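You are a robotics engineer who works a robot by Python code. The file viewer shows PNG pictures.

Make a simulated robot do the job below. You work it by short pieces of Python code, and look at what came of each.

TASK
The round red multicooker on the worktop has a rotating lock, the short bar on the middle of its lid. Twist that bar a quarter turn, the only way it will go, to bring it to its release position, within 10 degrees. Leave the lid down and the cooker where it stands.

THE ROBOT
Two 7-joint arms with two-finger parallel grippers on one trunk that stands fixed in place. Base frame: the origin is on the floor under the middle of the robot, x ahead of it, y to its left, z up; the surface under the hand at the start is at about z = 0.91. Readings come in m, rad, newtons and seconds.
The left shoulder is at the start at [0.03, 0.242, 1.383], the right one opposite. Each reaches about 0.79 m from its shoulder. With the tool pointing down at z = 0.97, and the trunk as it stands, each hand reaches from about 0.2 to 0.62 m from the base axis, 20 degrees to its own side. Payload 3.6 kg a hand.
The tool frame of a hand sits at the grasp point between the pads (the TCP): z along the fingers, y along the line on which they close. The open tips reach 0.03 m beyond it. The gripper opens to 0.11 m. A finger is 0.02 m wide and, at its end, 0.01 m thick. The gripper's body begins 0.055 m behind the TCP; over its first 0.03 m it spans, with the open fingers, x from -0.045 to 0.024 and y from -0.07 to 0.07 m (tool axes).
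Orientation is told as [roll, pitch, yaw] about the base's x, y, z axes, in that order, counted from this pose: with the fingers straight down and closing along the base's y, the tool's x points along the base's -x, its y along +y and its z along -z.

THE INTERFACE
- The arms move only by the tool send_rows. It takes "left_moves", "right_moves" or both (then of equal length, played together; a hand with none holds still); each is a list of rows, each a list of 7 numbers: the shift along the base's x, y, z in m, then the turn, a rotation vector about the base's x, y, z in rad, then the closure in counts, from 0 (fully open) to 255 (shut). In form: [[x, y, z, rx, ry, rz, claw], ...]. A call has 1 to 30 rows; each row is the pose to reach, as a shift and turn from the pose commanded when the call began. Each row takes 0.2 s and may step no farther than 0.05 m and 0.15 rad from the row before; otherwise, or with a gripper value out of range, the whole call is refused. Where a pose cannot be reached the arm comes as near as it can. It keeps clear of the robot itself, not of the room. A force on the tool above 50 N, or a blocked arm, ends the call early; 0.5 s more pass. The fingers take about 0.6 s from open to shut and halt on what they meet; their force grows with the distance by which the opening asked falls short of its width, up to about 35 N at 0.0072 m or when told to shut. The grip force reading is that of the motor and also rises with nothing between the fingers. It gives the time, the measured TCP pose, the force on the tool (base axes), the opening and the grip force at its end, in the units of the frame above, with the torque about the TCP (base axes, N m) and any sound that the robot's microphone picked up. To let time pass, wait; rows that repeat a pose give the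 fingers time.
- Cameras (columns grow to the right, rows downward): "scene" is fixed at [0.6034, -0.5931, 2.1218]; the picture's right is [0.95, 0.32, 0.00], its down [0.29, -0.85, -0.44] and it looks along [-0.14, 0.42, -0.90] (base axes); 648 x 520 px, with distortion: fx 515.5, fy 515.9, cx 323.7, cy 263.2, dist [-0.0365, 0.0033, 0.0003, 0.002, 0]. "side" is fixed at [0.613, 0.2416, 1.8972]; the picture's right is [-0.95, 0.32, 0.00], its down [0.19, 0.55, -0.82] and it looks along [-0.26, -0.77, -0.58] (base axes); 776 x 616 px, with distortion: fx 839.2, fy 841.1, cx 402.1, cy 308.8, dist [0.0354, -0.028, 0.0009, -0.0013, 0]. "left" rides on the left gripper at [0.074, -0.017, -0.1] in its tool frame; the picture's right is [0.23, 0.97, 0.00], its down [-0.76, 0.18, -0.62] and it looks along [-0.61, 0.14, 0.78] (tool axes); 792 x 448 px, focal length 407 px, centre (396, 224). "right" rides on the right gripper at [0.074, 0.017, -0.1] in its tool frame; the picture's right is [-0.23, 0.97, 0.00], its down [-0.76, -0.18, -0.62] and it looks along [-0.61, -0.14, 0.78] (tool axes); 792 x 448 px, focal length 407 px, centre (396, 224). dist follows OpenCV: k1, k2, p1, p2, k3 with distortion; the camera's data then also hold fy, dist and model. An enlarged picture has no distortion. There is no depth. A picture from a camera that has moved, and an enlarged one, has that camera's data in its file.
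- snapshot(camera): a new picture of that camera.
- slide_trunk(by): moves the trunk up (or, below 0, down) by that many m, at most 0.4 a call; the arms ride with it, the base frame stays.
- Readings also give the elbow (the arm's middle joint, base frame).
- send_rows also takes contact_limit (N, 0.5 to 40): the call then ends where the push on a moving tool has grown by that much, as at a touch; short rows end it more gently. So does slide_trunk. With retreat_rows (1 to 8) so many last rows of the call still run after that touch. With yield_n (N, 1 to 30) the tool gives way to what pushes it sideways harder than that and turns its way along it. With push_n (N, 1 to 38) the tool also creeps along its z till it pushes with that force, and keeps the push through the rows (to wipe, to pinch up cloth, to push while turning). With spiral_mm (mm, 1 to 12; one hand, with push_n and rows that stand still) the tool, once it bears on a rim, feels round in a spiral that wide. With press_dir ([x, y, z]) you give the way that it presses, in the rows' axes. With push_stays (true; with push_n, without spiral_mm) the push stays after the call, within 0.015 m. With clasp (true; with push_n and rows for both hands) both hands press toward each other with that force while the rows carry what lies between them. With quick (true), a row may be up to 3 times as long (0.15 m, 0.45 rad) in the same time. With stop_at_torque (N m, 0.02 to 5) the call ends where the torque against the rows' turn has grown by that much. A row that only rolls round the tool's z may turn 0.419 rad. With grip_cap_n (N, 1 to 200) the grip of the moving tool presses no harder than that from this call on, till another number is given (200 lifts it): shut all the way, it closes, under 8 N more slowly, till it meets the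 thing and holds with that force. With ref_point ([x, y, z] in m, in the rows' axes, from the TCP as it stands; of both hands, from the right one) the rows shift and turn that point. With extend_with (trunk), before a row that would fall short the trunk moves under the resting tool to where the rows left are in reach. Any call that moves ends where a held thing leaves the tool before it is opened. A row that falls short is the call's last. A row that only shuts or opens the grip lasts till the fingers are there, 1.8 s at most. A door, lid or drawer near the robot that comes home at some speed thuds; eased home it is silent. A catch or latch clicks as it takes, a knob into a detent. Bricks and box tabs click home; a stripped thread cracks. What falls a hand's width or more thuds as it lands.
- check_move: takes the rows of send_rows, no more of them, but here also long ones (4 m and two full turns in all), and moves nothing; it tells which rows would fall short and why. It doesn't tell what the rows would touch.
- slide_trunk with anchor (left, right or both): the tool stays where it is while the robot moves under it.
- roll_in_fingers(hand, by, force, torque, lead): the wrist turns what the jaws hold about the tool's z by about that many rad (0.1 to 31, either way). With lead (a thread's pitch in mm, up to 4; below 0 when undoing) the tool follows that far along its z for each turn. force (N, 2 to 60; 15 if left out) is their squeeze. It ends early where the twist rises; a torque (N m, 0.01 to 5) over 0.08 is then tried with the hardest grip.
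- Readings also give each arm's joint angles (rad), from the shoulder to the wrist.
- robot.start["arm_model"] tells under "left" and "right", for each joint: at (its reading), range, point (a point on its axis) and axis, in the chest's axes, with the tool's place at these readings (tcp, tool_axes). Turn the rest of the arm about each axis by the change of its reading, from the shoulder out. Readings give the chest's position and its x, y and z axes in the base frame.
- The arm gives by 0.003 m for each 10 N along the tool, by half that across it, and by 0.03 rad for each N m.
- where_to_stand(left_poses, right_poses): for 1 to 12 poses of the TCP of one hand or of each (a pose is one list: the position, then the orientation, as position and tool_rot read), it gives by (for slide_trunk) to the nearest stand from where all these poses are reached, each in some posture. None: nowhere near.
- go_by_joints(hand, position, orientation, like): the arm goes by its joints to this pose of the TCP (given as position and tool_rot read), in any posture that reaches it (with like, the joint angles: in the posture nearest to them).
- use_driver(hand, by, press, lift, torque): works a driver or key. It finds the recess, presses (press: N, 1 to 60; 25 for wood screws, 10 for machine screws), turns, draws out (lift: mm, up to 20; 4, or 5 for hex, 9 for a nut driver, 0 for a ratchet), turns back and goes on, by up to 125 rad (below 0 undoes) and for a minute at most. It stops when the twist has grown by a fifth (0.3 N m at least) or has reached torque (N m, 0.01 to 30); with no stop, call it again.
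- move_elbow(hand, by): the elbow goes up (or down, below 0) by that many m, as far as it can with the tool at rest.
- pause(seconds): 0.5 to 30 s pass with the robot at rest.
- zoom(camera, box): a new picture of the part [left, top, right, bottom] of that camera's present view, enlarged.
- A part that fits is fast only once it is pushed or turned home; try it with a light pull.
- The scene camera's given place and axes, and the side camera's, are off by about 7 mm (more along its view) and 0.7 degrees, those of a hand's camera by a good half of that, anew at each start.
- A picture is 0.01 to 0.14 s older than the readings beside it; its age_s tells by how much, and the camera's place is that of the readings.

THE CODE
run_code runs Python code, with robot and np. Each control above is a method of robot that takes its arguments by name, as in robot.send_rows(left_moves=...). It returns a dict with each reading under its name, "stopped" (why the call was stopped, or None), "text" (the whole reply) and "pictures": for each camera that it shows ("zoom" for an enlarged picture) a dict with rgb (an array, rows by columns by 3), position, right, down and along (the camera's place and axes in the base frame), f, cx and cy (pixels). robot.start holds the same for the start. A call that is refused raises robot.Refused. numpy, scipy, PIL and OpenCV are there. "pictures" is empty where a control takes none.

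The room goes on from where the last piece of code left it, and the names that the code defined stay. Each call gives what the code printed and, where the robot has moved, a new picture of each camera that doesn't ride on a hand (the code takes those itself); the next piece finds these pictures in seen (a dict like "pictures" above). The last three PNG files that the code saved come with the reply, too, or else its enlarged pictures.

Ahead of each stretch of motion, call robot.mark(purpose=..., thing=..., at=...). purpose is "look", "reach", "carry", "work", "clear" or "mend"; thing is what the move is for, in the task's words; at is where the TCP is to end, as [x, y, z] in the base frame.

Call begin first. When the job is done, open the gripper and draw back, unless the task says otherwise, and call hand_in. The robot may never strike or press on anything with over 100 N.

Request:
begin()

```text
The code runs in /workdir/runs/start0.
t: 0.0
left_position: [0.3462, -0.0414, 1.5632]
left_tool_rot: [-0.001, 0.001, 0.002]
left_wrist_force: [0.4, -0.2, 0.3]
left_torque: [0.05, 0.0, -0.01]
left_width: 0.11
left_finger_force: 0.1
left_joint angles: [2.574, -0.091, -1.787, 0.93, -1.559, 2.464, -3.011]
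left_elbow: [0.2095, 0.1843, 1.6335]
right_position: [0.3233, -0.4693, 1.5315]
right_tool_rot: [0.001, 0.0, 0.0]
right_wrist_force: [0.1, -0.4, -0.5]
right_torque: [0.02, 0.02, 0.02]
right_width: 0.1099
right_finger_force: 0.0
right_joint angles: [2.246, -0.152, 1.258, 1.37, -0.241, 2.751, 0.475]
right_elbow: [0.2767, -0.2194, 1.5776]
trunk travel left (down, up): [-0.497, 0.267]
chest position: [0.0107, 0.0001, 1.3829]
chest axes: [[0.9996, 0.0, -0.0292], [0.0, 1.0, 0.0001], [0.0292, -0.0002, 0.9996]]
at 0 s; pictures: scene, side
```

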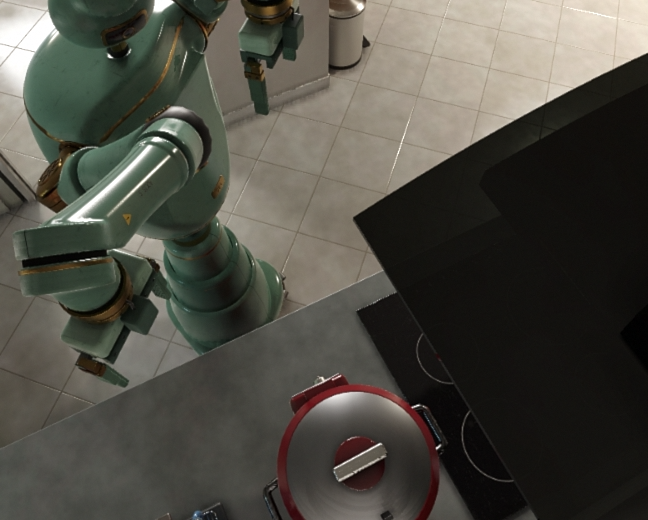

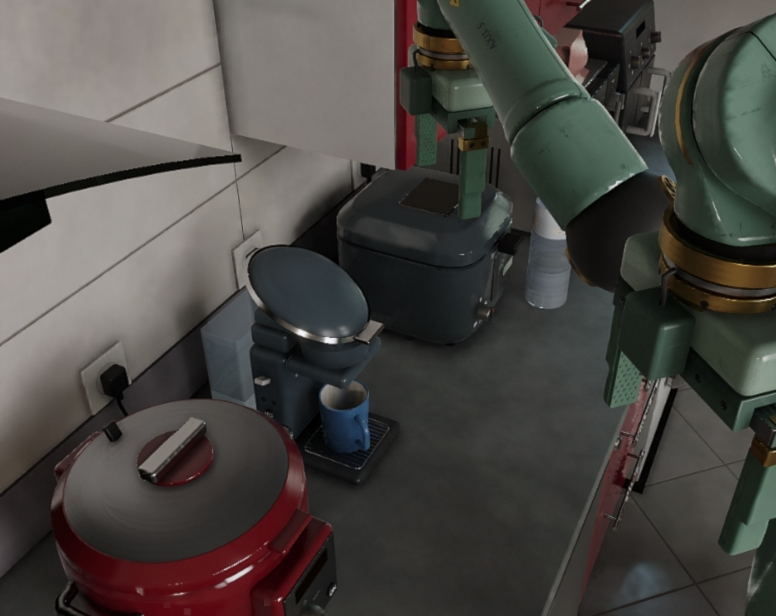

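```python
from PIL import Image
print(robot.start.keys())
print(robot.start['arm_model'])
z1=robot.zoom(camera='scene',box=[310,415,410,515])
z2=robot.zoom(camera='side',box=[115,395,235,505])
for n,z in (('z1',z1),('z2',z2)):
    p=z['pictures']['zoom']
    print({k:v for k,v in p.items() if k!='rgb'},p['rgb'].shape)
    Image.fromarray(p['rgb']).save(n+'.png')
s=robot.snapshot(camera='right')
Image.fromarray(s['pictures']['right']['rgb']).save('r.png')
print({k:v for k,v in s['pictures']['right'].items() if k!='rgb'})
```

```text
dict_keys(['stopped', 'text', 't', 'left_position', 'left_tool_rot', 'left_wrist_force', 'left_torque', 'left_width', 'left_finger_force', 'left_joint angles', 'left_elbow', 'right_position', 'right_tool_rot', 'right_wrist_force', 'right_torque', 'right_width', 'right_finger_force', 'right_joint angles', 'right_elbow', 'trunk travel left (down, up)', 'chest position', 'chest axes', 'pictures', 'arm_model'])
{'left': {'at': [2.57401, -0.08988, -1.78792, 0.93113, -1.55858, 2.46528, -3.00999], 'range': [[-1.15192, 2.96706], [-0.40143, 2.56563], [-2.56563, 2.56563], [0.03491, 2.51327], [-2.86234, 2.86234], [-2.86234, 2.86234], [-3.00197, 3.00197]], 'point': [[0.0195, 0.1739, 0.0002], [0.0195, 0.2419, 0.0002], [0.0696, 0.2335, 0.0788], [0.1903, 0.1856, 0.2568], [0.2399, 0.1235, 0.3119], [0.3236, -0.0398, 0.3803], [0.3252, -0.0399, 0.3254]], 'axis': [[0.0, -1.0, 0.0001], [-0.8434, 0.0001, 0.5373], [-0.5351, 0.0897, -0.84], [0.834, 0.2145, -0.5083], [-0.4274, 0.8339, -0.3493], [0.0973, 0.8597, 0.5014], [-0.0298, 0.0022, 0.9996]], 'slides': [False, False, False, False, False, False, False], 'tcp': [0.3293, -0.0402, 0.1904], 'tool_axes': [[-0.9996, -0.0017, -0.0298], [-0.0017, 1.0, -0.0023], [0.0298, -0.0022, -0.9996]]}, 'right': {'at': [2.24694, -0.15132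, 1.25803, 1.37008, -0.24016, 2.75116, 0.47508], 'range': [[-1.15192, 2.96706], [-0.40143, 2.56563], [-2.56563, 2.56563], [0.03491, 2.51327], [-2.86234, 2.86234], [-2.86234, 2.86234], [-3.00197, 3.00197]], 'point': [[0.0195, -0.1735, 0.0003], [0.0195, -0.2415, 0.0003], [0.0916, -0.2274, 0.0582], [0.2576, -0.2219, 0.203], [0.287, -0.2943, 0.2599], [0.3015, -0.4689, 0.3474], [0.3031, -0.469, 0.2924]], 'axis': [[0.0, -1.0, 0.0001], [0.6261, -0.0001, -0.7797], [0.7708, 0.1508, 0.6189], [0.6319, -0.3043, -0.7128], [0.0744, -0.8917, 0.4466], [0.4097, -0.771, -0.4876], [0.0292, -0.0011, -0.9996]], 'slides': [False, False, False, False, False, False, False], 'tcp': [0.3071, -0.4691, 0.1575], 'tool_axes': [[-0.9996, 0.001, -0.0292], [0.001, 1.0, -0.001], [0.0292, -0.0011, -0.9996]]}}
{'position': array([ 0.6034, -0.5931,  2.1218]), 'right': array([0.9472, 0.3206, 0.    ]), 'down': array([ 0.2876, -0.8498, -0.4418]), 'along': array([-0.1416,  0.4185, -0.8971]), 'f': 2635.5, 'cx': 138.0, 'cy': -777.9, 'age_s': 0.109} (520, 648, 3)
{'position': array([0.613 , 0.2416, 1.8972]), 'right': array([-0.9463,  0.3233,  0.    ]), 'down': array([ 0.1873,  0.5482, -0.8151]), 'along': array([-0.2635, -0.7714, -0.5793]), 'f': 4720.9, 'cx': 1658.8, 'cy': -480.9, 'age_s': 0.109} (616, 776, 3)
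{'position': array([ 0.2487, -0.4519,  1.6314]), 'right': array([ 2.283e-01,  9.736e-01, -9.000e-04]), 'down': array([ 0.7618, -0.178 ,  0.623 ]), 'along': array([ 0.6063, -0.1429, -0.7823]), 'f': 406.7, 'cx': 396.0, 'cy': 224.0, 'age_s': 0.05}
at 0 s; pictures: z1.png, z2.png, r.png
```

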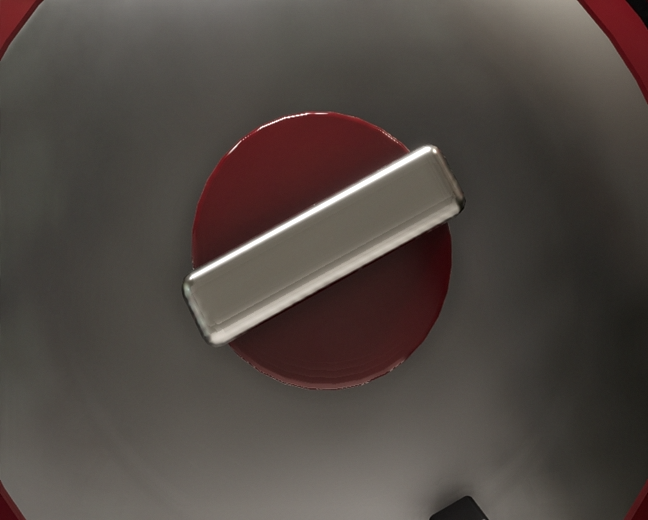

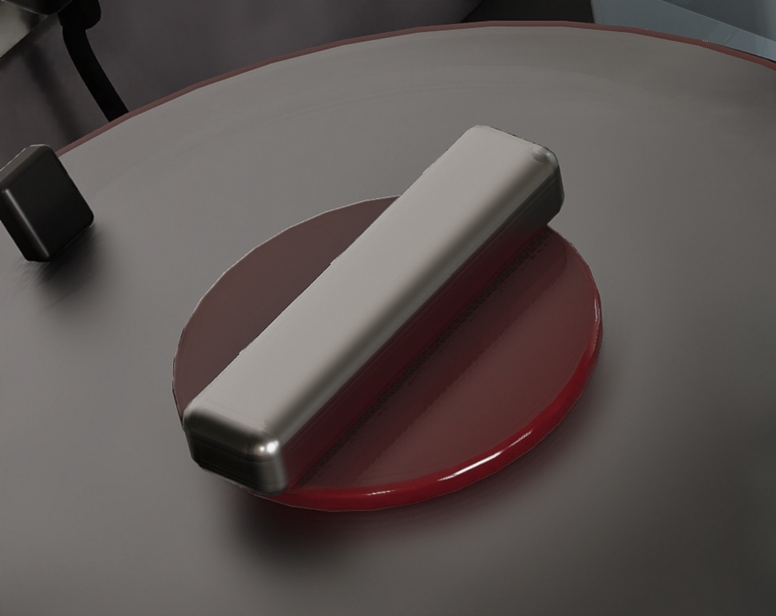

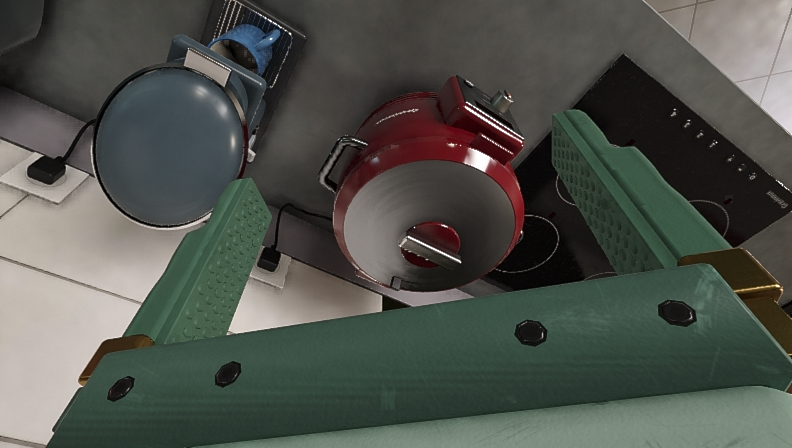

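```python
z3=robot.zoom(camera='right',box=[365,205,497,280])
p=z3['pictures']['zoom']
print({k:v for k,v in p.items() if k!='rgb'},p['rgb'].shape)
Image.fromarray(p['rgb']).save('z3.png')
sl=robot.snapshot(camera='left')
Image.fromarray(sl['pictures']['left']['rgb']).save('l.png')
print({k:v for k,v in sl['pictures']['left'].items() if k!='rgb'})
z4=robot.zoom(camera='right',box=[240,70,640,300])
Image.fromarray(z4['pictures']['zoom']['rgb']).save('z4.png')
```

```text
{'position': array([ 0.2487, -0.4519,  1.6314]), 'right': array([ 2.283e-01,  9.736e-01, -9.000e-04]), 'down': array([ 0.7618, -0.178 ,  0.623 ]), 'along': array([ 0.6063, -0.1429, -0.7823]), 'f': 2429.3, 'cx': 186.9, 'cy': 113.5, 'age_s': 0.05} (448, 792, 3)
{'position': array([ 0.2725, -0.0571,  1.6636]), 'right': array([-0.2299,  0.9732, -0.002 ]), 'down': array([0.7609, 0.181 , 0.6232]), 'along': array([ 0.6068,  0.1418, -0.7821]), 'f': 406.7, 'cx': 396.0, 'cy': 224.0, 'age_s': 0.031}
at 0 s; pictures: z3.png, l.png, z4.png
```

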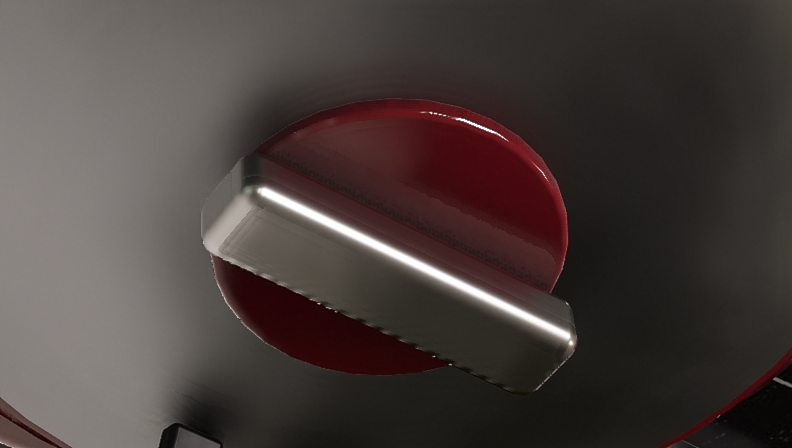

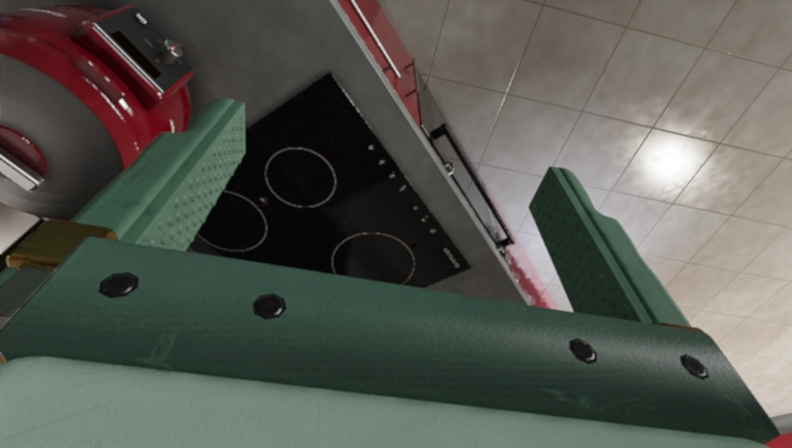

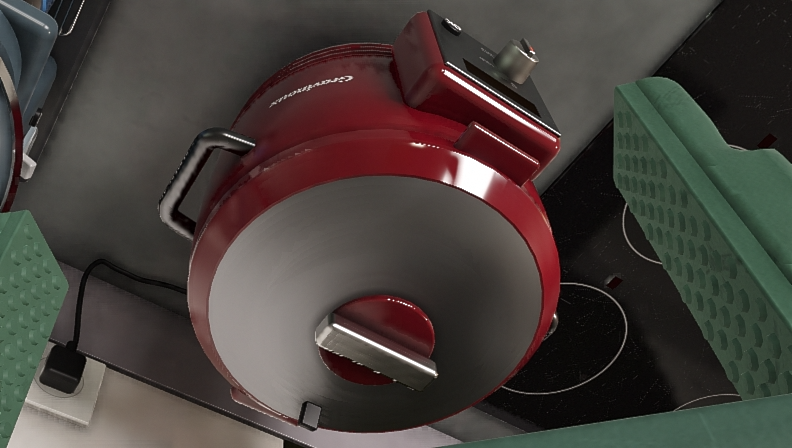

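```python
def ray(p,u,v):
    d=np.array(p['along'])+(u-p['cx'])/p['f']*np.array(p['right'])+(v-p['cy'])/p['f']*np.array(p['down'])
    return np.array(p['position']),d/np.linalg.norm(d)
def tri(rs):
    A=np.zeros((3,3));b=np.zeros(3)
    for o,d in rs:
        M=np.eye(3)-np.outer(d,d);A+=M;b+=M@o
    x=np.linalg.solve(A,b)
    return x,[round(float(np.linalg.norm(np.cross(x-o,d))),4) for o,d in rs]
def proj(p,X):
    q=np.asarray(X)-p['position']
    return np.stack([p['cx']+p['f']*(q@p['right'])/(q@p['along']),p['cy']+p['f']*(q@p['down'])/(q@p['along'])],-1)
def onz(p,u,v,z):
    o,d=ray(p,u,v);return o+d*(z-o[2])/d[2]
P1,P2,P3=[z['pictures']['zoom'] for z in (z1,z2,z3)]
cs={'a(-y,front)':((187,277),(552,155),(258,190)),
'b(-y,back)':((214,339),(477,127),(208,246)),
'c(+y,back)':((460,203),(188,413),(530,391)),
'd(+y,front)':((433,147),(272,446),(574,341))}
X={}
for k,(a,b,c) in cs.items():
    rs=[ray(P1,*a),ray(P2,*b),ray(P3,*c)]
    X[k],e=tri(rs)
    print(k,X[k].round(4),e,tri(rs[:2])[0].round(4),tri(rs[1:])[0].round(4),tri([rs[0],rs[2]])[0].round(4))
V=np.array(list(X.values()));c=V.mean(0);print(c)
for i,P in enumerate((P1,P2,P3)):
    W=np.array([onz(P,*v[i],c[2]) for v in cs.values()])
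    d=(W[2]+W[3]-W[0]-W[1])/2
    print(W.mean(0).round(4),np.linalg.norm(d),np.degrees(np.arctan2(d[1],d[0])),np.linalg.norm(W[0]-W[1]),np.linalg.norm(W[2]-W[3]))
```

```text
a(-y,front) [ 0.5961 -0.5201  1.2167] [0.002, 0.0015, 0.003] [ 0.5964 -0.5221  1.2168] [ 0.5957 -0.5181  1.2183] [ 0.5965 -0.5197  1.2141]
b(-y,back) [ 0.61   -0.5347  1.2163] [0.002, 0.0012, 0.0028] [ 0.6101 -0.5366  1.216 ] [ 0.6096 -0.5326  1.2178] [ 0.6104 -0.5344  1.214 ]
c(+y,back) [ 0.6736 -0.4701  1.2159] [0.0025, 0.0018, 0.0032] [ 0.6739 -0.4724  1.2154] [ 0.6736 -0.468   1.2173] [ 0.6733 -0.4696  1.2143]
d(+y,front) [ 0.6598 -0.4568  1.2154] [0.0017, 0.001, 0.0024] [ 0.66   -0.4585  1.215 ] [ 0.6593 -0.4552  1.2167] [ 0.6602 -0.4564  1.2135]
[ 0.63487904 -0.49541292  1.21607329]
[ 0.6345 -0.4974  1.2161] 0.08984920942125038 45.18675575768243 0.020136111750998616 0.018951106736484157
[ 0.6356 -0.4971  1.2161] 0.09128400520134512 45.51449064005158 0.019441473206036054 0.020587071871752783
[ 0.6339 -0.4926  1.2161] 0.0896274545098697 45.47198605951097 0.020132155830318667 0.018856534705466027
at 0 s; pictures: none, as the robot has not moved
```

```python
import cv2
from scipy.optimize import least_squares
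from scipy.spatial.transform import Rotation as Rot
# disc top rim
pts={0:[(192,240),(204,187),(235,147),(275,120),(320,112),(370,123),(400,142)],
     1:[(173,370),(190,305),(225,264),(270,233),(330,207),(385,196)],
     2:[(214,270),(230,310),(270,344),(320,366),(380,375),(430,371)]}
Ps=[P1,P2,P3]
bc=[np.array([onz(P,*v[i],c[2]) for v in cs.values()]).mean(0) for i,P in enumerate(Ps)]
def res(x):
    r=[]
    for i,P in enumerate(Ps):
        for u,v in pts[i]:
            w=onz(P,u,v,x[0]); r.append(np.linalg.norm(w[:2]-bc[i][:2]-x[2:4])-x[1])
    return r
s_=least_squares(res,[1.2,0.045,0,0]);print(s_.x,np.round(s_.fun,4))
S=robot.start['pictures']
print({k:{a:b for a,b in v.items() if a!='rgb'} for k,v in S.items()})
def rayd(p,u,v):
    K=np.array([[p['f'],0,p['cx']],[0,p.get('fy',p['f']),p['cy']],[0,0,1]])
    x,y=cv2.undistortPoints(np.array([[[u,v]]],float),K,np.array(p['dist'],float))[0,0]
    d=p['along']+x*p['right']+y*p['down'];return p['position'],d/np.linalg.norm(d)
h,e=tri([rayd(S['scene'],354,217),rayd(S['side'],240,156)]);print('hood corner',h,e)
for uv in [(535,518),(647,55)]:
    o,d=rayd(S['scene'],*uv);print(o+d*(h[2]-o[2])/d[2])
g=[0.635,-0.496,1.232]
for yaws in ([45.4],[45.4,90,135.4],[45.4,0,-44.6],[-44.6,0,45.4,90,135.4]):
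    r=robot.where_to_stand(right_poses=[g+[0,0,float(np.radians(y))] for y in yaws]);print(yaws,r['text'])
p0=np.array(robot.start['right_position'])
d=np.array(g)-p0
print(robot.check_move(right_moves=[[d[0],d[1],d[2]+0.06,0,0,0.79,100],[d[0],d[1],d[2],0,0,0.79,100]])['text'])
```

```text
[ 1.19975849e+00  4.25290022e-02  3.86683170e-04 -7.52999162e-04] [ 0.0001  0.0003 -0.0004  0.      0.0001  0.0002  0.0001  0.      0.001
  0.0011  0.0007  0.0004 -0.0003 -0.0004 -0.0001 -0.0009 -0.001  -0.0007
 -0.0003]
{'scene': {'position': array([ 0.6034, -0.5931,  2.1218]), 'right': array([0.9472, 0.3206, 0.    ]), 'down': array([ 0.2876, -0.8498, -0.4418]), 'along': array([-0.1416,  0.4185, -0.8971]), 'f': 515.5, 'cx': 323.7, 'cy': 263.2, 'fy': 515.9, 'dist': array([-0.0365,  0.0033,  0.0003,  0.002 ,  0.    ]), 'model': 'radial', 'age_s': 0.109}, 'right': {'position': array([ 0.2487, -0.4519,  1.6314]), 'right': array([ 2.283e-01,  9.736e-01, -9.000e-04]), 'down': array([ 0.7618, -0.178 ,  0.623 ]), 'along': array([ 0.6063, -0.1429, -0.7823]), 'f': 406.7, 'cx': 396.0, 'cy': 224.0, 'age_s': 0.05}, 'left': {'position': array([ 0.2725, -0.0571,  1.6636]), 'right': array([-0.2299,  0.9732, -0.002 ]), 'down': array([0.7609, 0.181 , 0.6232]), 'along': array([ 0.6068,  0.1418, -0.7821]), 'f': 406.7, 'cx': 396.0, 'cy': 224.0, 'age_s': 0.031}, 'side': {'position': array([0.613 , 0.2416, 1.8972]), 'right': array([-0.9463,  0.3233,  0.    ]), 'down': array([ 0.1873,  0.5482, -0.8151]), 'along': array([-0.2635, -0.7714, -0.5793]), 'f': 839.2, 'cx': 402.1, 'cy': 308.8, 'fy': 841.1, 'dist': array([ 0.0354, -0.028 ,  0.0009, -0.0013,  0.    ]), 'model': 'radial', 'age_s': 0.109}}
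hood corner [ 0.54319989 -0.30711531  1.64368971] [0.0021, 0.0021]
[ 0.77220244 -0.53910031  1.64368971]
[0.83310826 0.05639998 1.64368971]
[45.4] by: None
[45.4, 90, 135.4] by: None
[45.4, 0, -44.6] by: None
[-44.6, 0, 45.4, 90, 135.4] by: None
right hand would fall short: row 1, 2 (row 1: the arm is stretched; short by 0.098 m and 0.209 rad; no clear posture reaches the last pose from here; with extend_with the robot looks for a place from which the rows are in reach)
at 0 s; pictures: scene, side
```

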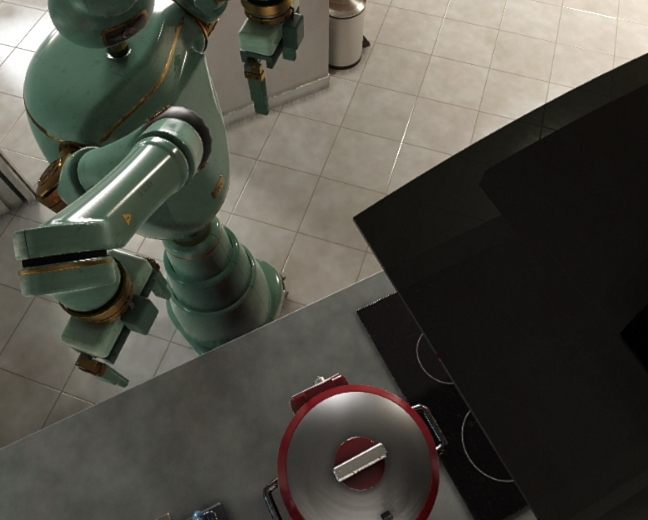

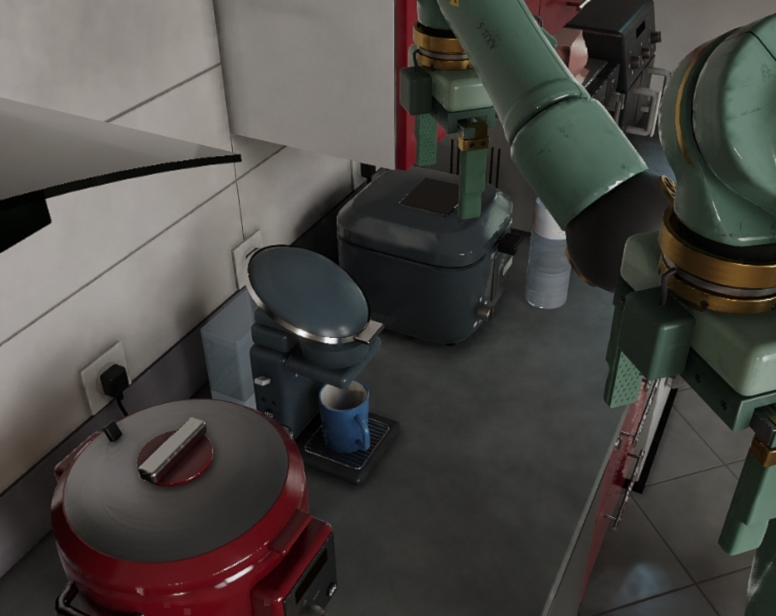

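```python
sh=np.array([0.03,-0.242]);B=np.array([0.635,-0.496]);u=(B-sh)/np.linalg.norm(B-sh);print(np.linalg.norm(B-sh))
for z in (1.232,1.1,1.0,0.9):
    out=[]
    for D in (0.56,0.58,0.59,0.60,0.61,0.62,0.63,0.64,0.65,0.66,0.68,0.72):
        q=sh+u*D
        r=robot.where_to_stand(right_poses=[[float(q[0]),float(q[1]),z,0,0,0.79]])
        out.append((D,r.get('by')))
    print(z,out)
print(r)
```

```text
0.6561562313961515
1.232 [(0.56, 0.0), (0.58, None), (0.59, None), (0.6, None), (0.61, None), (0.62, None), (0.63, None), (0.64, None), (0.65, None), (0.66, None), (0.68, None), (0.72, None)]
1.1 [(0.56, -0.2), (0.58, -0.2), (0.59, -0.2), (0.6, -0.2), (0.61, None), (0.62, None), (0.63, None), (0.64, None), (0.65, None), (0.66, None), (0.68, None), (0.72, None)]
1.0 [(0.56, -0.3), (0.58, -0.4), (0.59, -0.4), (0.6, -0.4), (0.61, -0.4), (0.62, -0.4), (0.63, -0.4), (0.64, -0.4), (0.65, None), (0.66, None), (0.68, None), (0.72, None)]
0.9 [(0.56, -0.3), (0.58, -0.4), (0.59, -0.4), (0.6, -0.4), (0.61, -0.4), (0.62, -0.4), (0.63, -0.4), (0.64, -0.4), (0.65, -0.4), (0.66, -0.4), (0.68, None), (0.72, None)]
{'stopped': None, 'text': 'by: None', 'by': None, 'pictures': {}}
at 0 s; pictures: scene, side
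```

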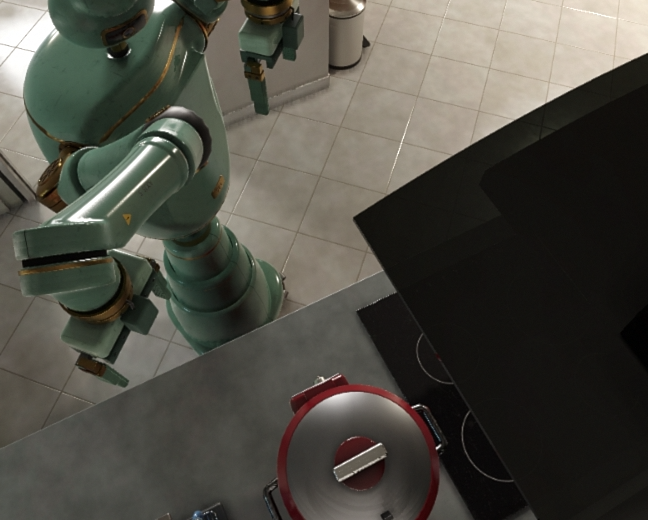

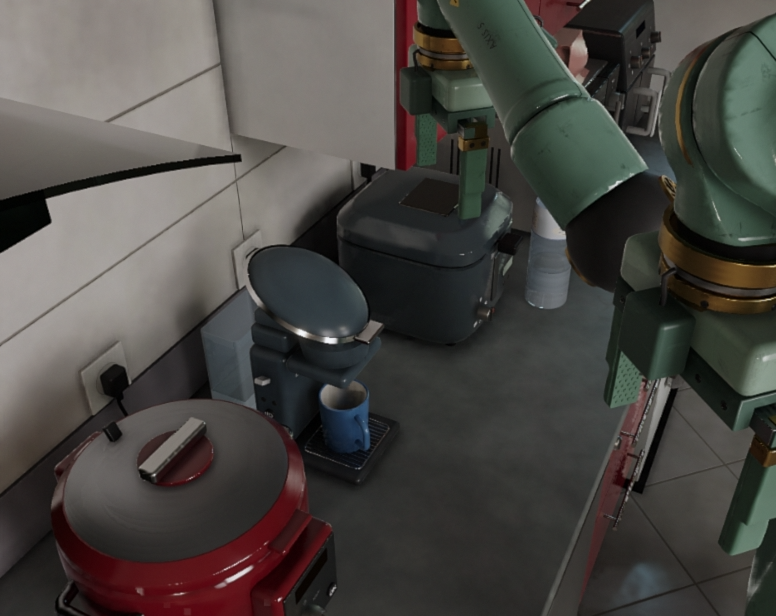

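```python
AM=robot.start['arm_model']['right']
CP=np.array(robot.start['chest position']);CA=np.array(robot.start['chest axes']).T
def fk(q):
    R=np.eye(3);t=np.zeros(3);pts=[]
    for i in range(7):
        a=np.array(AM['axis'][i]);a=a/np.linalg.norm(a);p=np.array(AM['point'][i])
        pts.append(CP+CA@(R@p+t))
        Ri=Rot.from_rotvec(a*(q[i]-AM['at'][i])).as_matrix()
        t=t+R@(p-Ri@p);R=R@Ri
    return CP+CA@(R@np.array(AM['tcp'])+t),CA@R@np.array(AM['tool_axes']).T,np.array(pts)
q0=np.array(AM['at']);print(fk(q0))
for e in (0.035,0.1,0.2,0.3,0.4,0.5,0.6,0.7,0.8,1.0):
    q=q0.copy();q[3]=e;P=fk(q)[2];print(e,np.linalg.norm(P[5]-P[1]).round(4))
R0=np.diag([-1.,1,-1])
SH=fk(q0)[2][1]
def Rz(a):return Rot.from_euler('z',a,degrees=True)
def lean(az,t): # wrist leans toward azimuth az
    a=np.radians(az);return Rot.from_rotvec(np.radians(t)*np.array([-np.sin(a),np.cos(a),0]))
tipc=np.array([0.635,-0.496,1.206])
for t in (14,16,18,20,22,24,26):
    R=lean(157.2,t)*Rz(-22.8);zt=R.apply([0,0,-1]);tcp=tipc-0.03*zt;w=tcp-0.19*zt
    print(t,np.linalg.norm(w-SH).round(4),robot.check_move(right_moves=[list(map(float,[*(tcp-p0),*R.as_rotvec(),100]))])['text'])
```

```text
(array([ 0.32227616, -0.4690315 ,  1.53132277]), array([[-1.00005280e+00,  9.70400000e-04, -1.30995881e-18],
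       [ 1.00584000e-03,  1.00000020e+00, -9.00080000e-04],
       [ 1.00000000e-07, -9.28800000e-04, -1.00005291e+00]]), array([[ 0.03020096, -0.17340006,  1.38261313],
       [ 0.03020096, -0.24140006,  1.38260633],
       [ 0.1039628 , -0.22731164,  1.43837926],
       [ 0.27412456, -0.2218406 ,  1.57827469],
       [ 0.30517428, -0.29425198,  1.63428621],
       [ 0.32222348, -0.46886948,  1.72131035],
       [ 0.32221684, -0.46895848,  1.66628562]]))
0.035 0.6009
0.1 0.6021
0.2 0.6028
0.3 0.6019
0.4 0.5996
0.5 0.5958
0.6 0.5904
0.7 0.5836
0.8 0.5754
1.0 0.5546
14 0.6041 every row is in reach
16 0.5966 every row is in reach
18 0.5891 every row is in reach
20 0.5817 every row is in reach
22 0.5744 every row is in reach
24 0.5672 every row is in reach
26 0.5602 every row is in reach
at 0 s; pictures: scene, side
```

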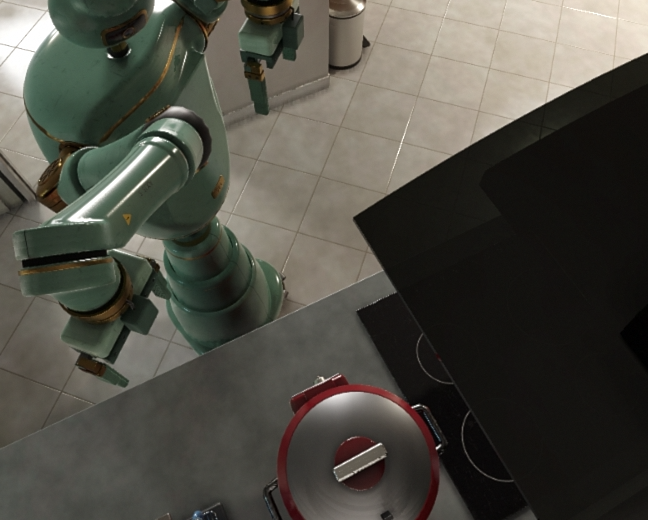

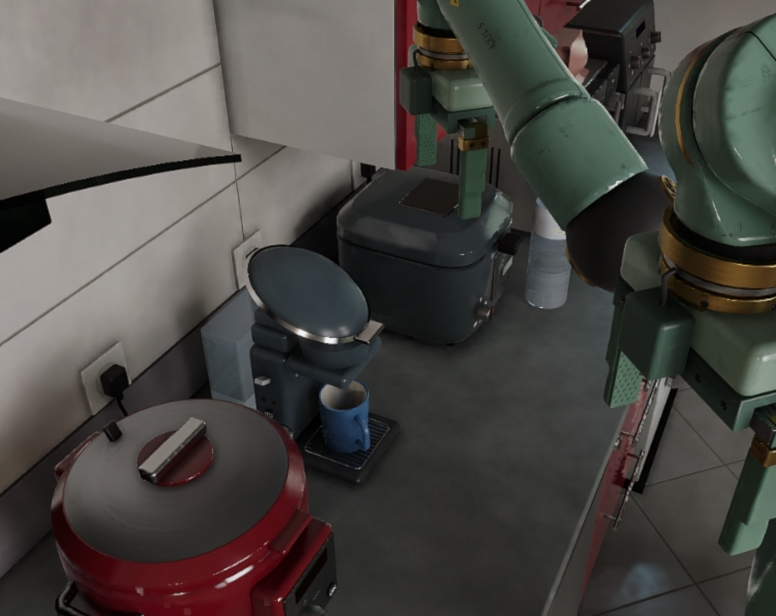

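```python
import time
t0=time.time()
def wts(D,z):
    q=sh+u*D
    return robot.where_to_stand(right_poses=[[float(q[0]),float(q[1]),float(z),0,0,0.79]]).get('by')
for z in (1.30,1.26,1.232,1.20,1.16,1.12,1.08):
    out=[];last='x'
    for D in np.arange(0.55,0.63,0.003):
        b=wts(D,z)
        if b!=last: out.append((round(float(D),3),b));last=b
        if b is None:break
    print(z,out,round(time.time()-t0,1))
for uv in [(0,447),(383,272)]:
    o,d=rayd(S['scene'],*uv);print(o+d*(0.91-o[2])/d[2])
```

```text
1.3 [(0.55, 0.0), (0.565, 0.1), (0.568, None)] 0.5
1.26 [(0.55, 0.0), (0.571, None)] 1.1
1.232 [(0.55, 0.0), (0.574, None)] 1.6
1.2 [(0.55, 0.0), (0.574, -0.1), (0.58, None)] 2.3
1.16 [(0.55, -0.1), (0.586, -0.2), (0.589, None)] 3.2
1.12 [(0.55, -0.2), (0.601, None)] 4.2
1.08 [(0.55, -0.2), (0.562, -0.3), (0.616, None)] 5.6
[-0.13629737 -0.70392961  0.91      ]
[ 0.56621647 -0.00252115  0.91      ]
at 0 s; pictures: scene, side
```

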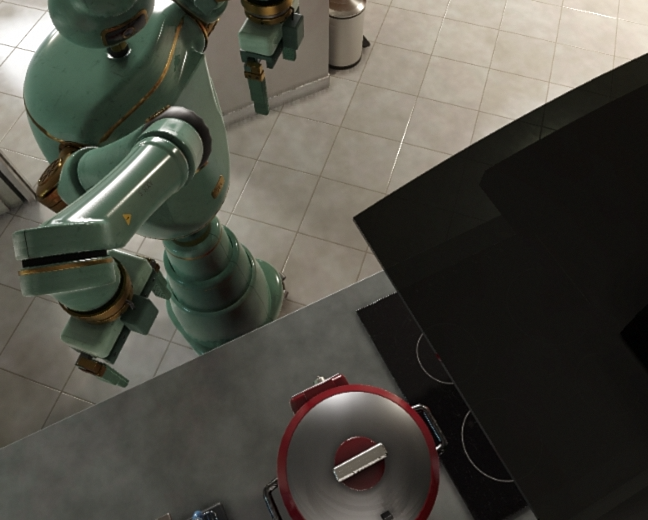

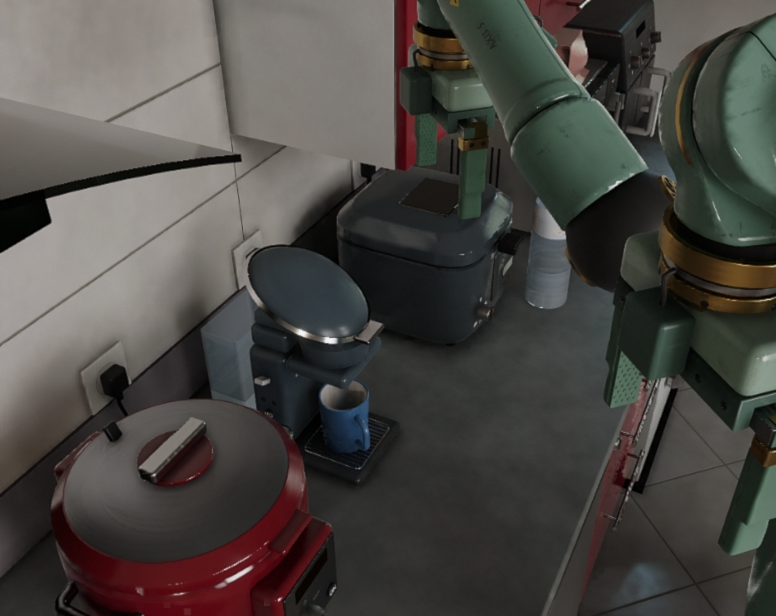

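```python
G=dict(c=np.array([0.635,-0.4955]),zd=1.200,H=0.017,w=0.022,r=0.002,t=17.0,az=157.2)
def grasp(theta,clear=0.0015,G=G):
    th=np.radians(theta);b=np.array([np.cos(th),np.sin(th),0]);n=np.array([-np.sin(th),np.cos(th),0])
    z=lean(G['az'],G['t']).apply([0,0,-1.])
    y=np.cross(b,z);y/=np.linalg.norm(y)
    if y@n<0:y=-y
    x=np.cross(y,z);R=np.stack([x,y,z],1)
    sg=1 if y[2]<=0 else -1
    sb=abs(y[2]);cb=np.sqrt(1-sb*sb)
    hn=clear+0.01*sb+0.01*abs(x[2])
    yn=cb*G['w']/2-sb*hn;yf=-(cb*(G['w']/2-G['r'])+sb*(G['H']-G['r'])+G['r'])
    gap=yn-yf
    tip=np.array([*G['c'],G['zd']+hn])+sg*n*G['w']/2-sg*y*gap/2
    tip=tip+b*(z@b)*0.005
    return tip-0.03*z,R,gap
def Rof(rpy):return Rot.from_euler('xyz',rpy).as_matrix()@R0
cmd=dict(p=p0.copy(),R=Rof(robot.start['right_tool_rot']))
def row(p,R,g):return [*map(float,p-cmd['p']),*map(float,Rot.from_matrix(R@cmd['R'].T).as_rotvec()),float(g)]
def cnt(w):return 255*(1-w/0.11)
pg,Rg,gap=grasp(45.4);print(pg,gap,np.linalg.norm(pg-0.19*Rg[:,2]-SH))
pre=pg-0.045*Rg[:,2]
for sgn in (1,-1):
    rows=[row(pre,Rg,150),row(pg,Rg,150)]
    for k in range(1,10):
        p,R,gp=grasp(45.4+sgn*10*k);rows.append(row(p,R,150))
        print(sgn*10*k,p.round(4),round(gp,4),np.linalg.norm(p-0.19*R[:,2]-SH).round(4))
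    print(robot.check_move(right_moves=rows)['text'])
print('coffee lid tab',tri([ray(S['right'],207,68),rayd(S['side'],370,331)]))
```

```text
[ 0.62764685 -0.49206108  1.23722708] 0.02389544246943688 0.5934603103999424
10 [ 0.6275 -0.4921  1.2371] 0.024 0.5934
20 [ 0.6274 -0.4923  1.2367] 0.0242 0.5933
30 [ 0.6274 -0.4924  1.237 ] 0.0241 0.5933
40 [ 0.6274 -0.4926  1.2372] 0.0239 0.5934
50 [ 0.6275 -0.4927  1.2372] 0.0238 0.5936
60 [ 0.6276 -0.4928  1.237 ] 0.0236 0.5937
70 [ 0.6278 -0.4929  1.2367] 0.0235 0.5939
80 [ 0.628  -0.4928  1.2361] 0.0232 0.594
90 [ 0.6282 -0.4928  1.2353] 0.023 0.5941
every row is in reach
-10 [ 0.6278 -0.4921  1.2372] 0.0237 0.5936
-20 [ 0.628  -0.4921  1.2369] 0.0236 0.5938
-30 [ 0.6282 -0.4923  1.2365] 0.0234 0.594
-40 [ 0.6282 -0.4924  1.2358] 0.0232 0.5941
-50 [ 0.6283 -0.4926  1.235 ] 0.0228 0.5941
-60 [ 0.6283 -0.4927  1.234 ] 0.0224 0.5941
-70 [ 0.6283 -0.4927  1.2333] 0.0221 0.594
-80 [ 0.6282 -0.4927  1.2344] 0.0226 0.5941
-90 [ 0.6282 -0.4928  1.2353] 0.023 0.5941
every row is in reach
coffee lid tab (array([ 0.34319488, -0.69102806,  1.16862067]), [0.0003, 0.0003])
at 0 s; pictures: scene, side
```

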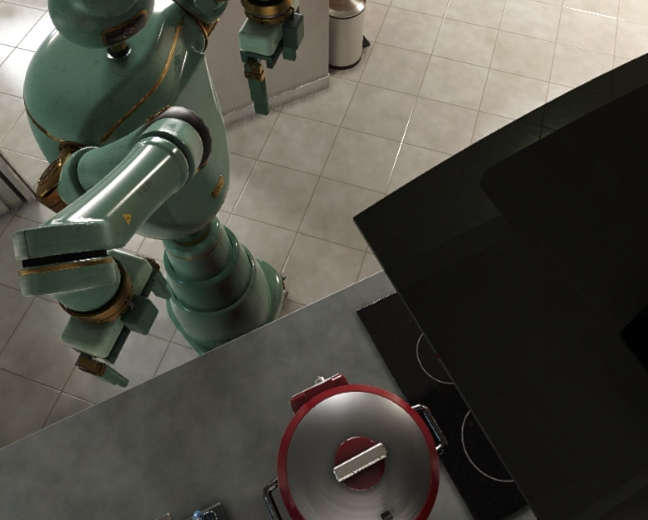

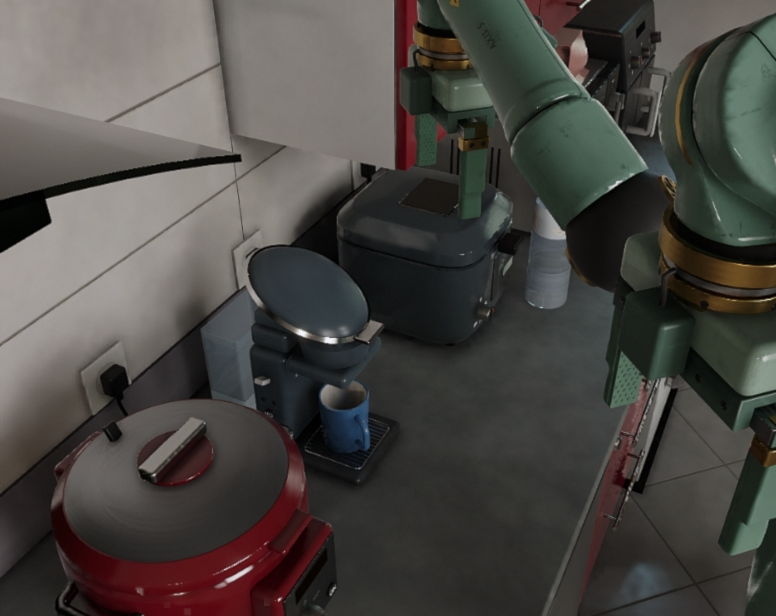

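```python
from scipy.spatial.transform import Slerp
def path(p1,R1,g0,g1,n):
    sl=Slerp([0,1],Rot.from_matrix([cmd['R'],R1]));rows=[]
    for k in range(1,n+1):
        s=k/n;s=s*s*(3-2*s)
        rows.append(row(cmd['p']+s*(p1-cmd['p']),sl(s).as_matrix(),g0+s*(g1-g0)))
    return rows
rows=path(pre,Rg,0,cnt(0.04),14)
print(robot.check_move(right_moves=rows)['text'])
robot.mark(purpose='reach',thing='lock bar on the multicooker lid',at=[float(v) for v in pg])
r=robot.send_rows(right_moves=rows);print(r['text'])
if r['stopped'] is None: cmd.update(p=pre.copy(),R=Rg.copy())
print(pre,Rot.from_matrix(Rg@R0.T).as_euler('xyz'))
rpre=r
H1=robot.snapshot(camera='right')['pictures']['right']
Image.fromarray(H1['rgb']).save('h1.png')
Z5=robot.zoom(camera='side',box=[75,340,295,515])['pictures']['zoom']
Image.fromarray(Z5['rgb']).save('z5.png')
```

```text
every row is in reach
t: 4.0
left_position: [0.3461, -0.0413, 1.5634]
left_tool_rot: [-0.001, 0.001, 0.002]
left_wrist_force: [0.0, 0.7, 0.1]
left_torque: [0.0, -0.02, 0.01]
left_width: 0.11
left_finger_force: 0.1
left_joint angles: [2.574, -0.089, -1.787, 0.932, -1.559, 2.466, -3.009]
left_elbow: [0.2095, 0.1839, 1.635]
right_position: [0.6147, -0.4871, 1.2823]
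right_tool_rot: [-0.278, -0.106, 0.82]
right_wrist_force: [-0.9, 1.4, -0.8]
right_torque: [0.0, 0.02, -0.01]
right_width: 0.0412
right_finger_force: 0.1
right_joint angles: [1.553, 0.113, 0.998, 0.705, 1.506, 1.97, 0.984]
right_elbow: [0.3375, -0.3019, 1.3835]
right joints allow a turn about the tool's z of: [1.92, -4.014]
trunk travel left (down, up): [-0.497, 0.267]
chest position: [0.0108, 0.0001, 1.3831]
chest axes: [[0.9996, 0.0, -0.0292], [0.0, 1.0, 0.0001], [0.0292, -0.0001, 0.9996]]
[ 0.61551815 -0.48696265  1.28026079] [-0.27815221 -0.10464151  0.82219702]
at 4 s; pictures: scene, side, h1.png, z5.png
```

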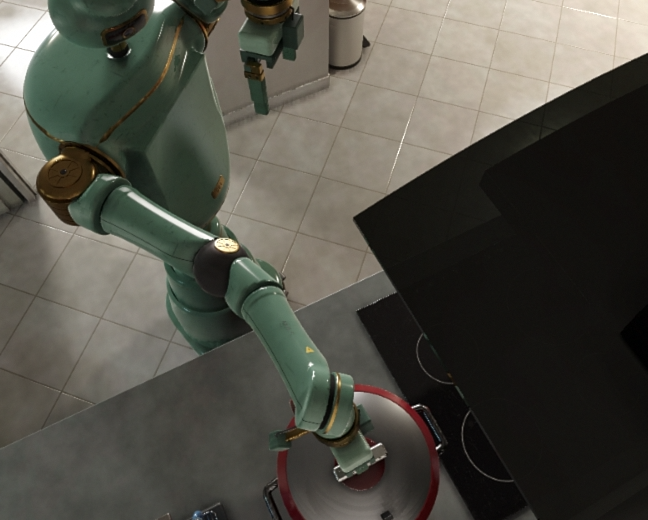

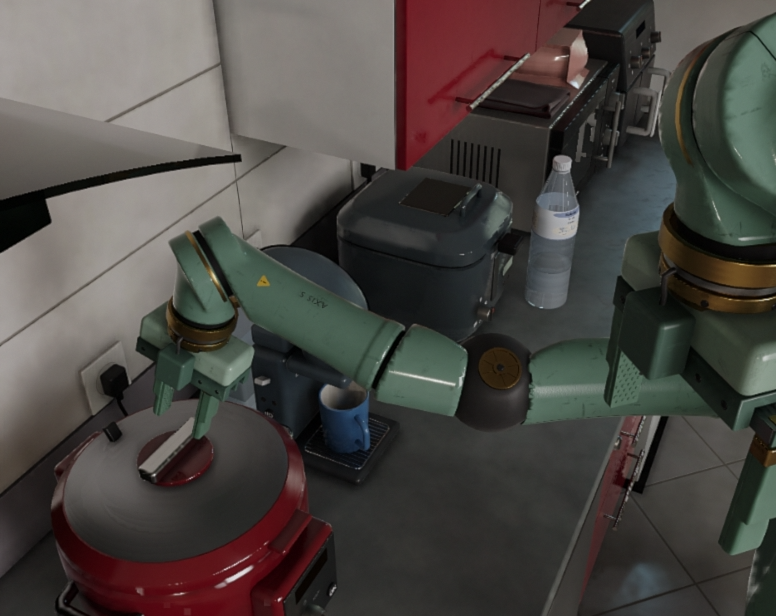

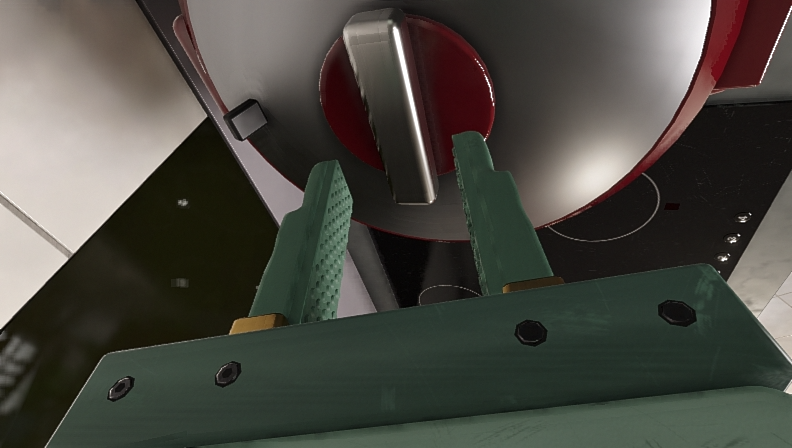

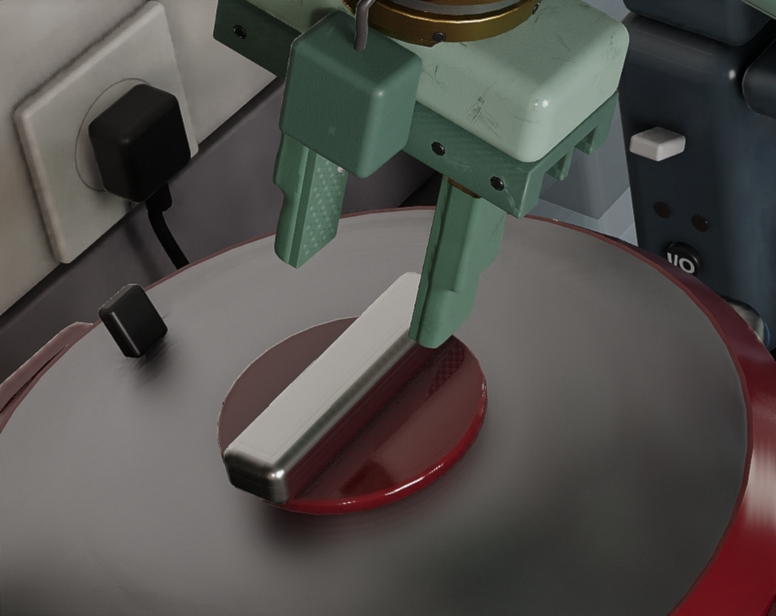

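```python
def overlay(P,r,theta,name,G=G,L=0.094):
    im=np.ascontiguousarray(P['rgb']).copy()
    def pl(X,col):
        cv2.polylines(im,[np.round(proj(P,np.array(X))*16).astype(np.int32)],True,col,1,cv2.LINE_AA,4)
    th=np.radians(theta);b=np.array([np.cos(th),np.sin(th),0]);n=np.array([-np.sin(th),np.cos(th),0])
    C=np.array([*G['c'],G['zd']])
    for h,col in ((G['H'],(0,255,0)),(0,(0,160,255))):
        pl([C+[0,0,h]+i*b*L/2+j*n*G['w']/2 for i,j in ((1,1),(1,-1),(-1,-1),(-1,1))],col)
    pl([C+0.0425*np.array([np.cos(a),np.sin(a),0]) for a in np.linspace(0,6.283,60)],(255,255,0))
    if r:
        p=np.array(r['right_position']);R=Rof(r['right_tool_rot']);w=r['right_width']
        for s in (1,-1):
            pl([p+R@np.array([x,s*(w/2+y),0.03]) for x,y in ((.01,0),(.01,.01),(-.01,.01),(-.01,0))],(255,0,255))
    Image.fromarray(im).save(name)
Z6=robot.zoom(camera='right',box=[200,0,620,238])['pictures']['zoom']
Image.fromarray(Z6['rgb']).save('z6.png')
overlay(Z6,rpre,45.4,'o1.png');overlay(Z5,rpre,45.4,'o2.png')
```

```text
at 4 s; pictures: z6.png, o1.png, o2.png
```

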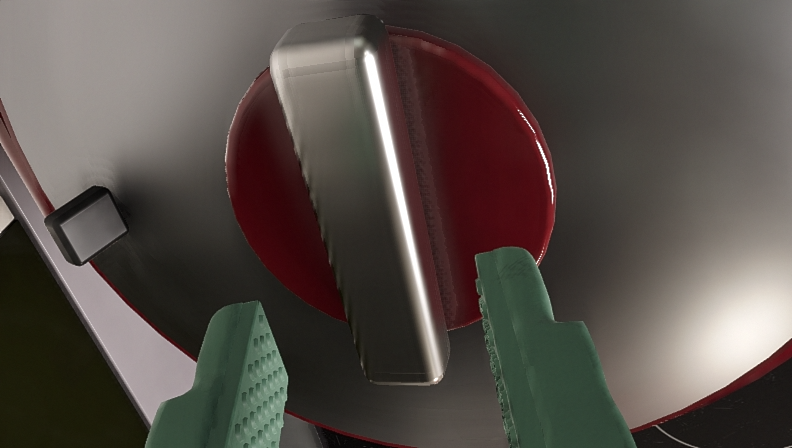

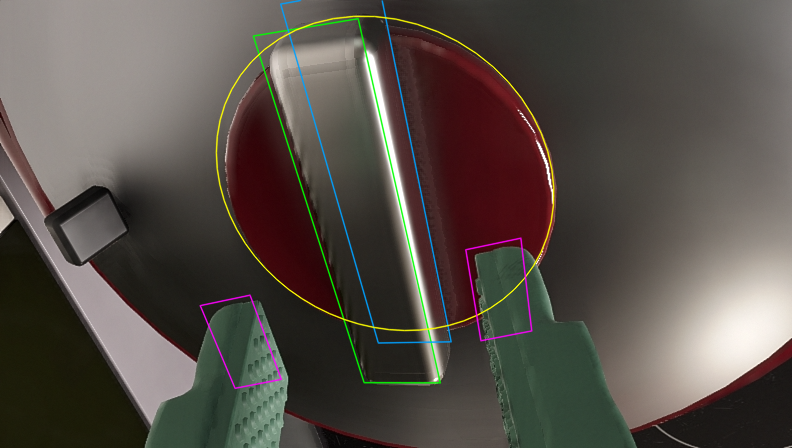

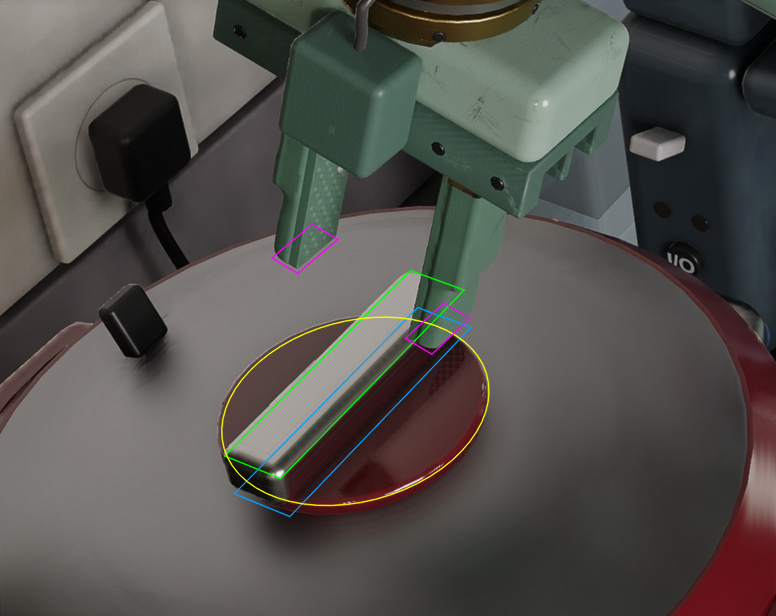

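```python
# fit rounded-box silhouettes in all views, cameras get small offsets, fingertips tie them to the arm
from scipy.spatial import ConvexHull
sil={'P1':[(183,285),(190,272),(300,212),(425,145),(438,148),(452,173),(465,202),(459,214),(340,283),(222,346),(208,342),(195,315)],
'P2':[(183,415),(192,401),(330,262),(470,129),(482,125),(540,144),(557,158),(564,200),(193,460),(186,440),(200,468),(275,492)],
'P3':[(202,210),(203,240),(212,254),(370,326),(520,392),(535,391),(575,350),(577,335),(570,305),(250,153),(238,162)],
'Z6':[(270,62),(274,45),(292,27),(310,21),(365,14),(380,20),(280,105),(310,205),(345,315),(366,376),(376,384),(432,385),(443,378),(449,350)]}
cams={'P1':P1,'P2':P2,'P3':P3,'Z6':Z6}
dirs=np.array([[np.cos(a)*np.cos(e),np.sin(a)*np.cos(e),np.sin(e)] for a in np.linspace(0,2*np.pi,24,endpoint=False) for e in np.linspace(-np.pi/2,np.pi/2,13)])
def adj(P,d):
    M=np.stack([P['right'],P['down'],P['along']],1);M2=M@Rot.from_rotvec(d[3:]).as_matrix()
    return dict(P,position=P['position']+M@d[:3],right=M2[:,0],down=M2[:,1],along=M2[:,2])
pp=np.array(rpre['right_position']);RR=Rof(rpre['right_tool_rot']);ww=rpre['right_width']
def boxpts(cx,cy,zt,th,L,w,Hh,rr):
    b=np.array([np.cos(th),np.sin(th),0]);n=np.array([-np.sin(th),np.cos(th),0])
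    K=np.array([[cx,cy,zt-Hh/2+k*(Hh/2-rr)]+i*b*(L/2-rr)+j*n*(w/2-rr) for i in(1,-1) for j in(1,-1) for k in(1,-1)])
    return (K[:,None]+rr*dirs[None]).reshape(-1,3)
rim={'P1':pts[0],'P2':pts[1],'P3':pts[2],'Z6':[(226,165),(235,220),(262,268),(300,302),(345,322),(460,327),(480,319)]}
def res(x):
    Q=boxpts(*x[:8]);D={'P1':x[10:16],'P2':x[16:22],'P3':x[22:28],'Z6':x[22:28]};out=[]
    for k,P in cams.items():
        Pa=adj(P,D[k]);E=ConvexHull(proj(Pa,Q)).equations
        out+=list((np.array(sil[k])@E[:,:2].T+E[:,2]).max(1)/1.5)
        out+=[(np.linalg.norm(onz(Pa,a,b,x[8])[:2]-x[:2])-x[9])/0.0006 for a,b in rim[k]]
    Pa=adj(Z6,x[22:28])
    for q,uv in (((.0095,-ww/2,.03),(260,300)),((-.0095,-ww/2,.03),(289,378)),((.0095,ww/2,.03),(475,253))):
        out+=list((proj(Pa,pp+RR@q)-uv)/np.array([2,4]))
    Pa=adj(Z5,x[16:22])
    for q,uv in (((-.0095,-ww/2,.03),(298,269)),((.0095,-ww/2,.03),(336,236)),((-.0095,ww/2,.03),(408,336))):
        out+=list((proj(Pa,pp+RR@q)-uv)/2)
    for i,(a,b) in ((10,(.005,.008)),(16,(.005,.008)),(22,(.0025,.005))):
        out+=list(x[i:i+3]/a)+list(x[i+3:i+6]/b)
    return np.array(out)
x0=np.r_[0.635,-0.4955,1.217,np.radians(45.4),0.094,0.022,0.017,0.003,1.2,0.0425,np.zeros(18)]
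F=least_squares(res,x0,x_scale=0.001,diff_step=None)
sd=np.sqrt(np.diag(np.linalg.inv(F.jac.T@F.jac)))
print(F.x[:10].round(4),np.degrees(F.x[3]));print(sd[:10].round(4));print(F.x[10:].reshape(3,6).round(4));print(np.sqrt(np.mean(F.fun**2)),abs(F.fun).max())
```

```text
[ 0.6364 -0.4948  1.2196  0.7884  0.0955  0.024   0.0178  0.0054  1.2012
  0.0425] 45.1718223873141
[0.0003 0.0003 0.0006 0.0036 0.0005 0.0004 0.0007 0.0006 0.0006 0.0003]
[[ 0.0002 -0.0023 -0.0039  0.0022  0.0034  0.003 ]
 [-0.0024 -0.0017  0.0056 -0.002  -0.0002 -0.0061]
 [-0.0017 -0.0006 -0.0037 -0.0051  0.0007  0.001 ]]
0.6436840865776776 1.553231471587452
at 4 s; pictures: none, as the robot has not moved
```

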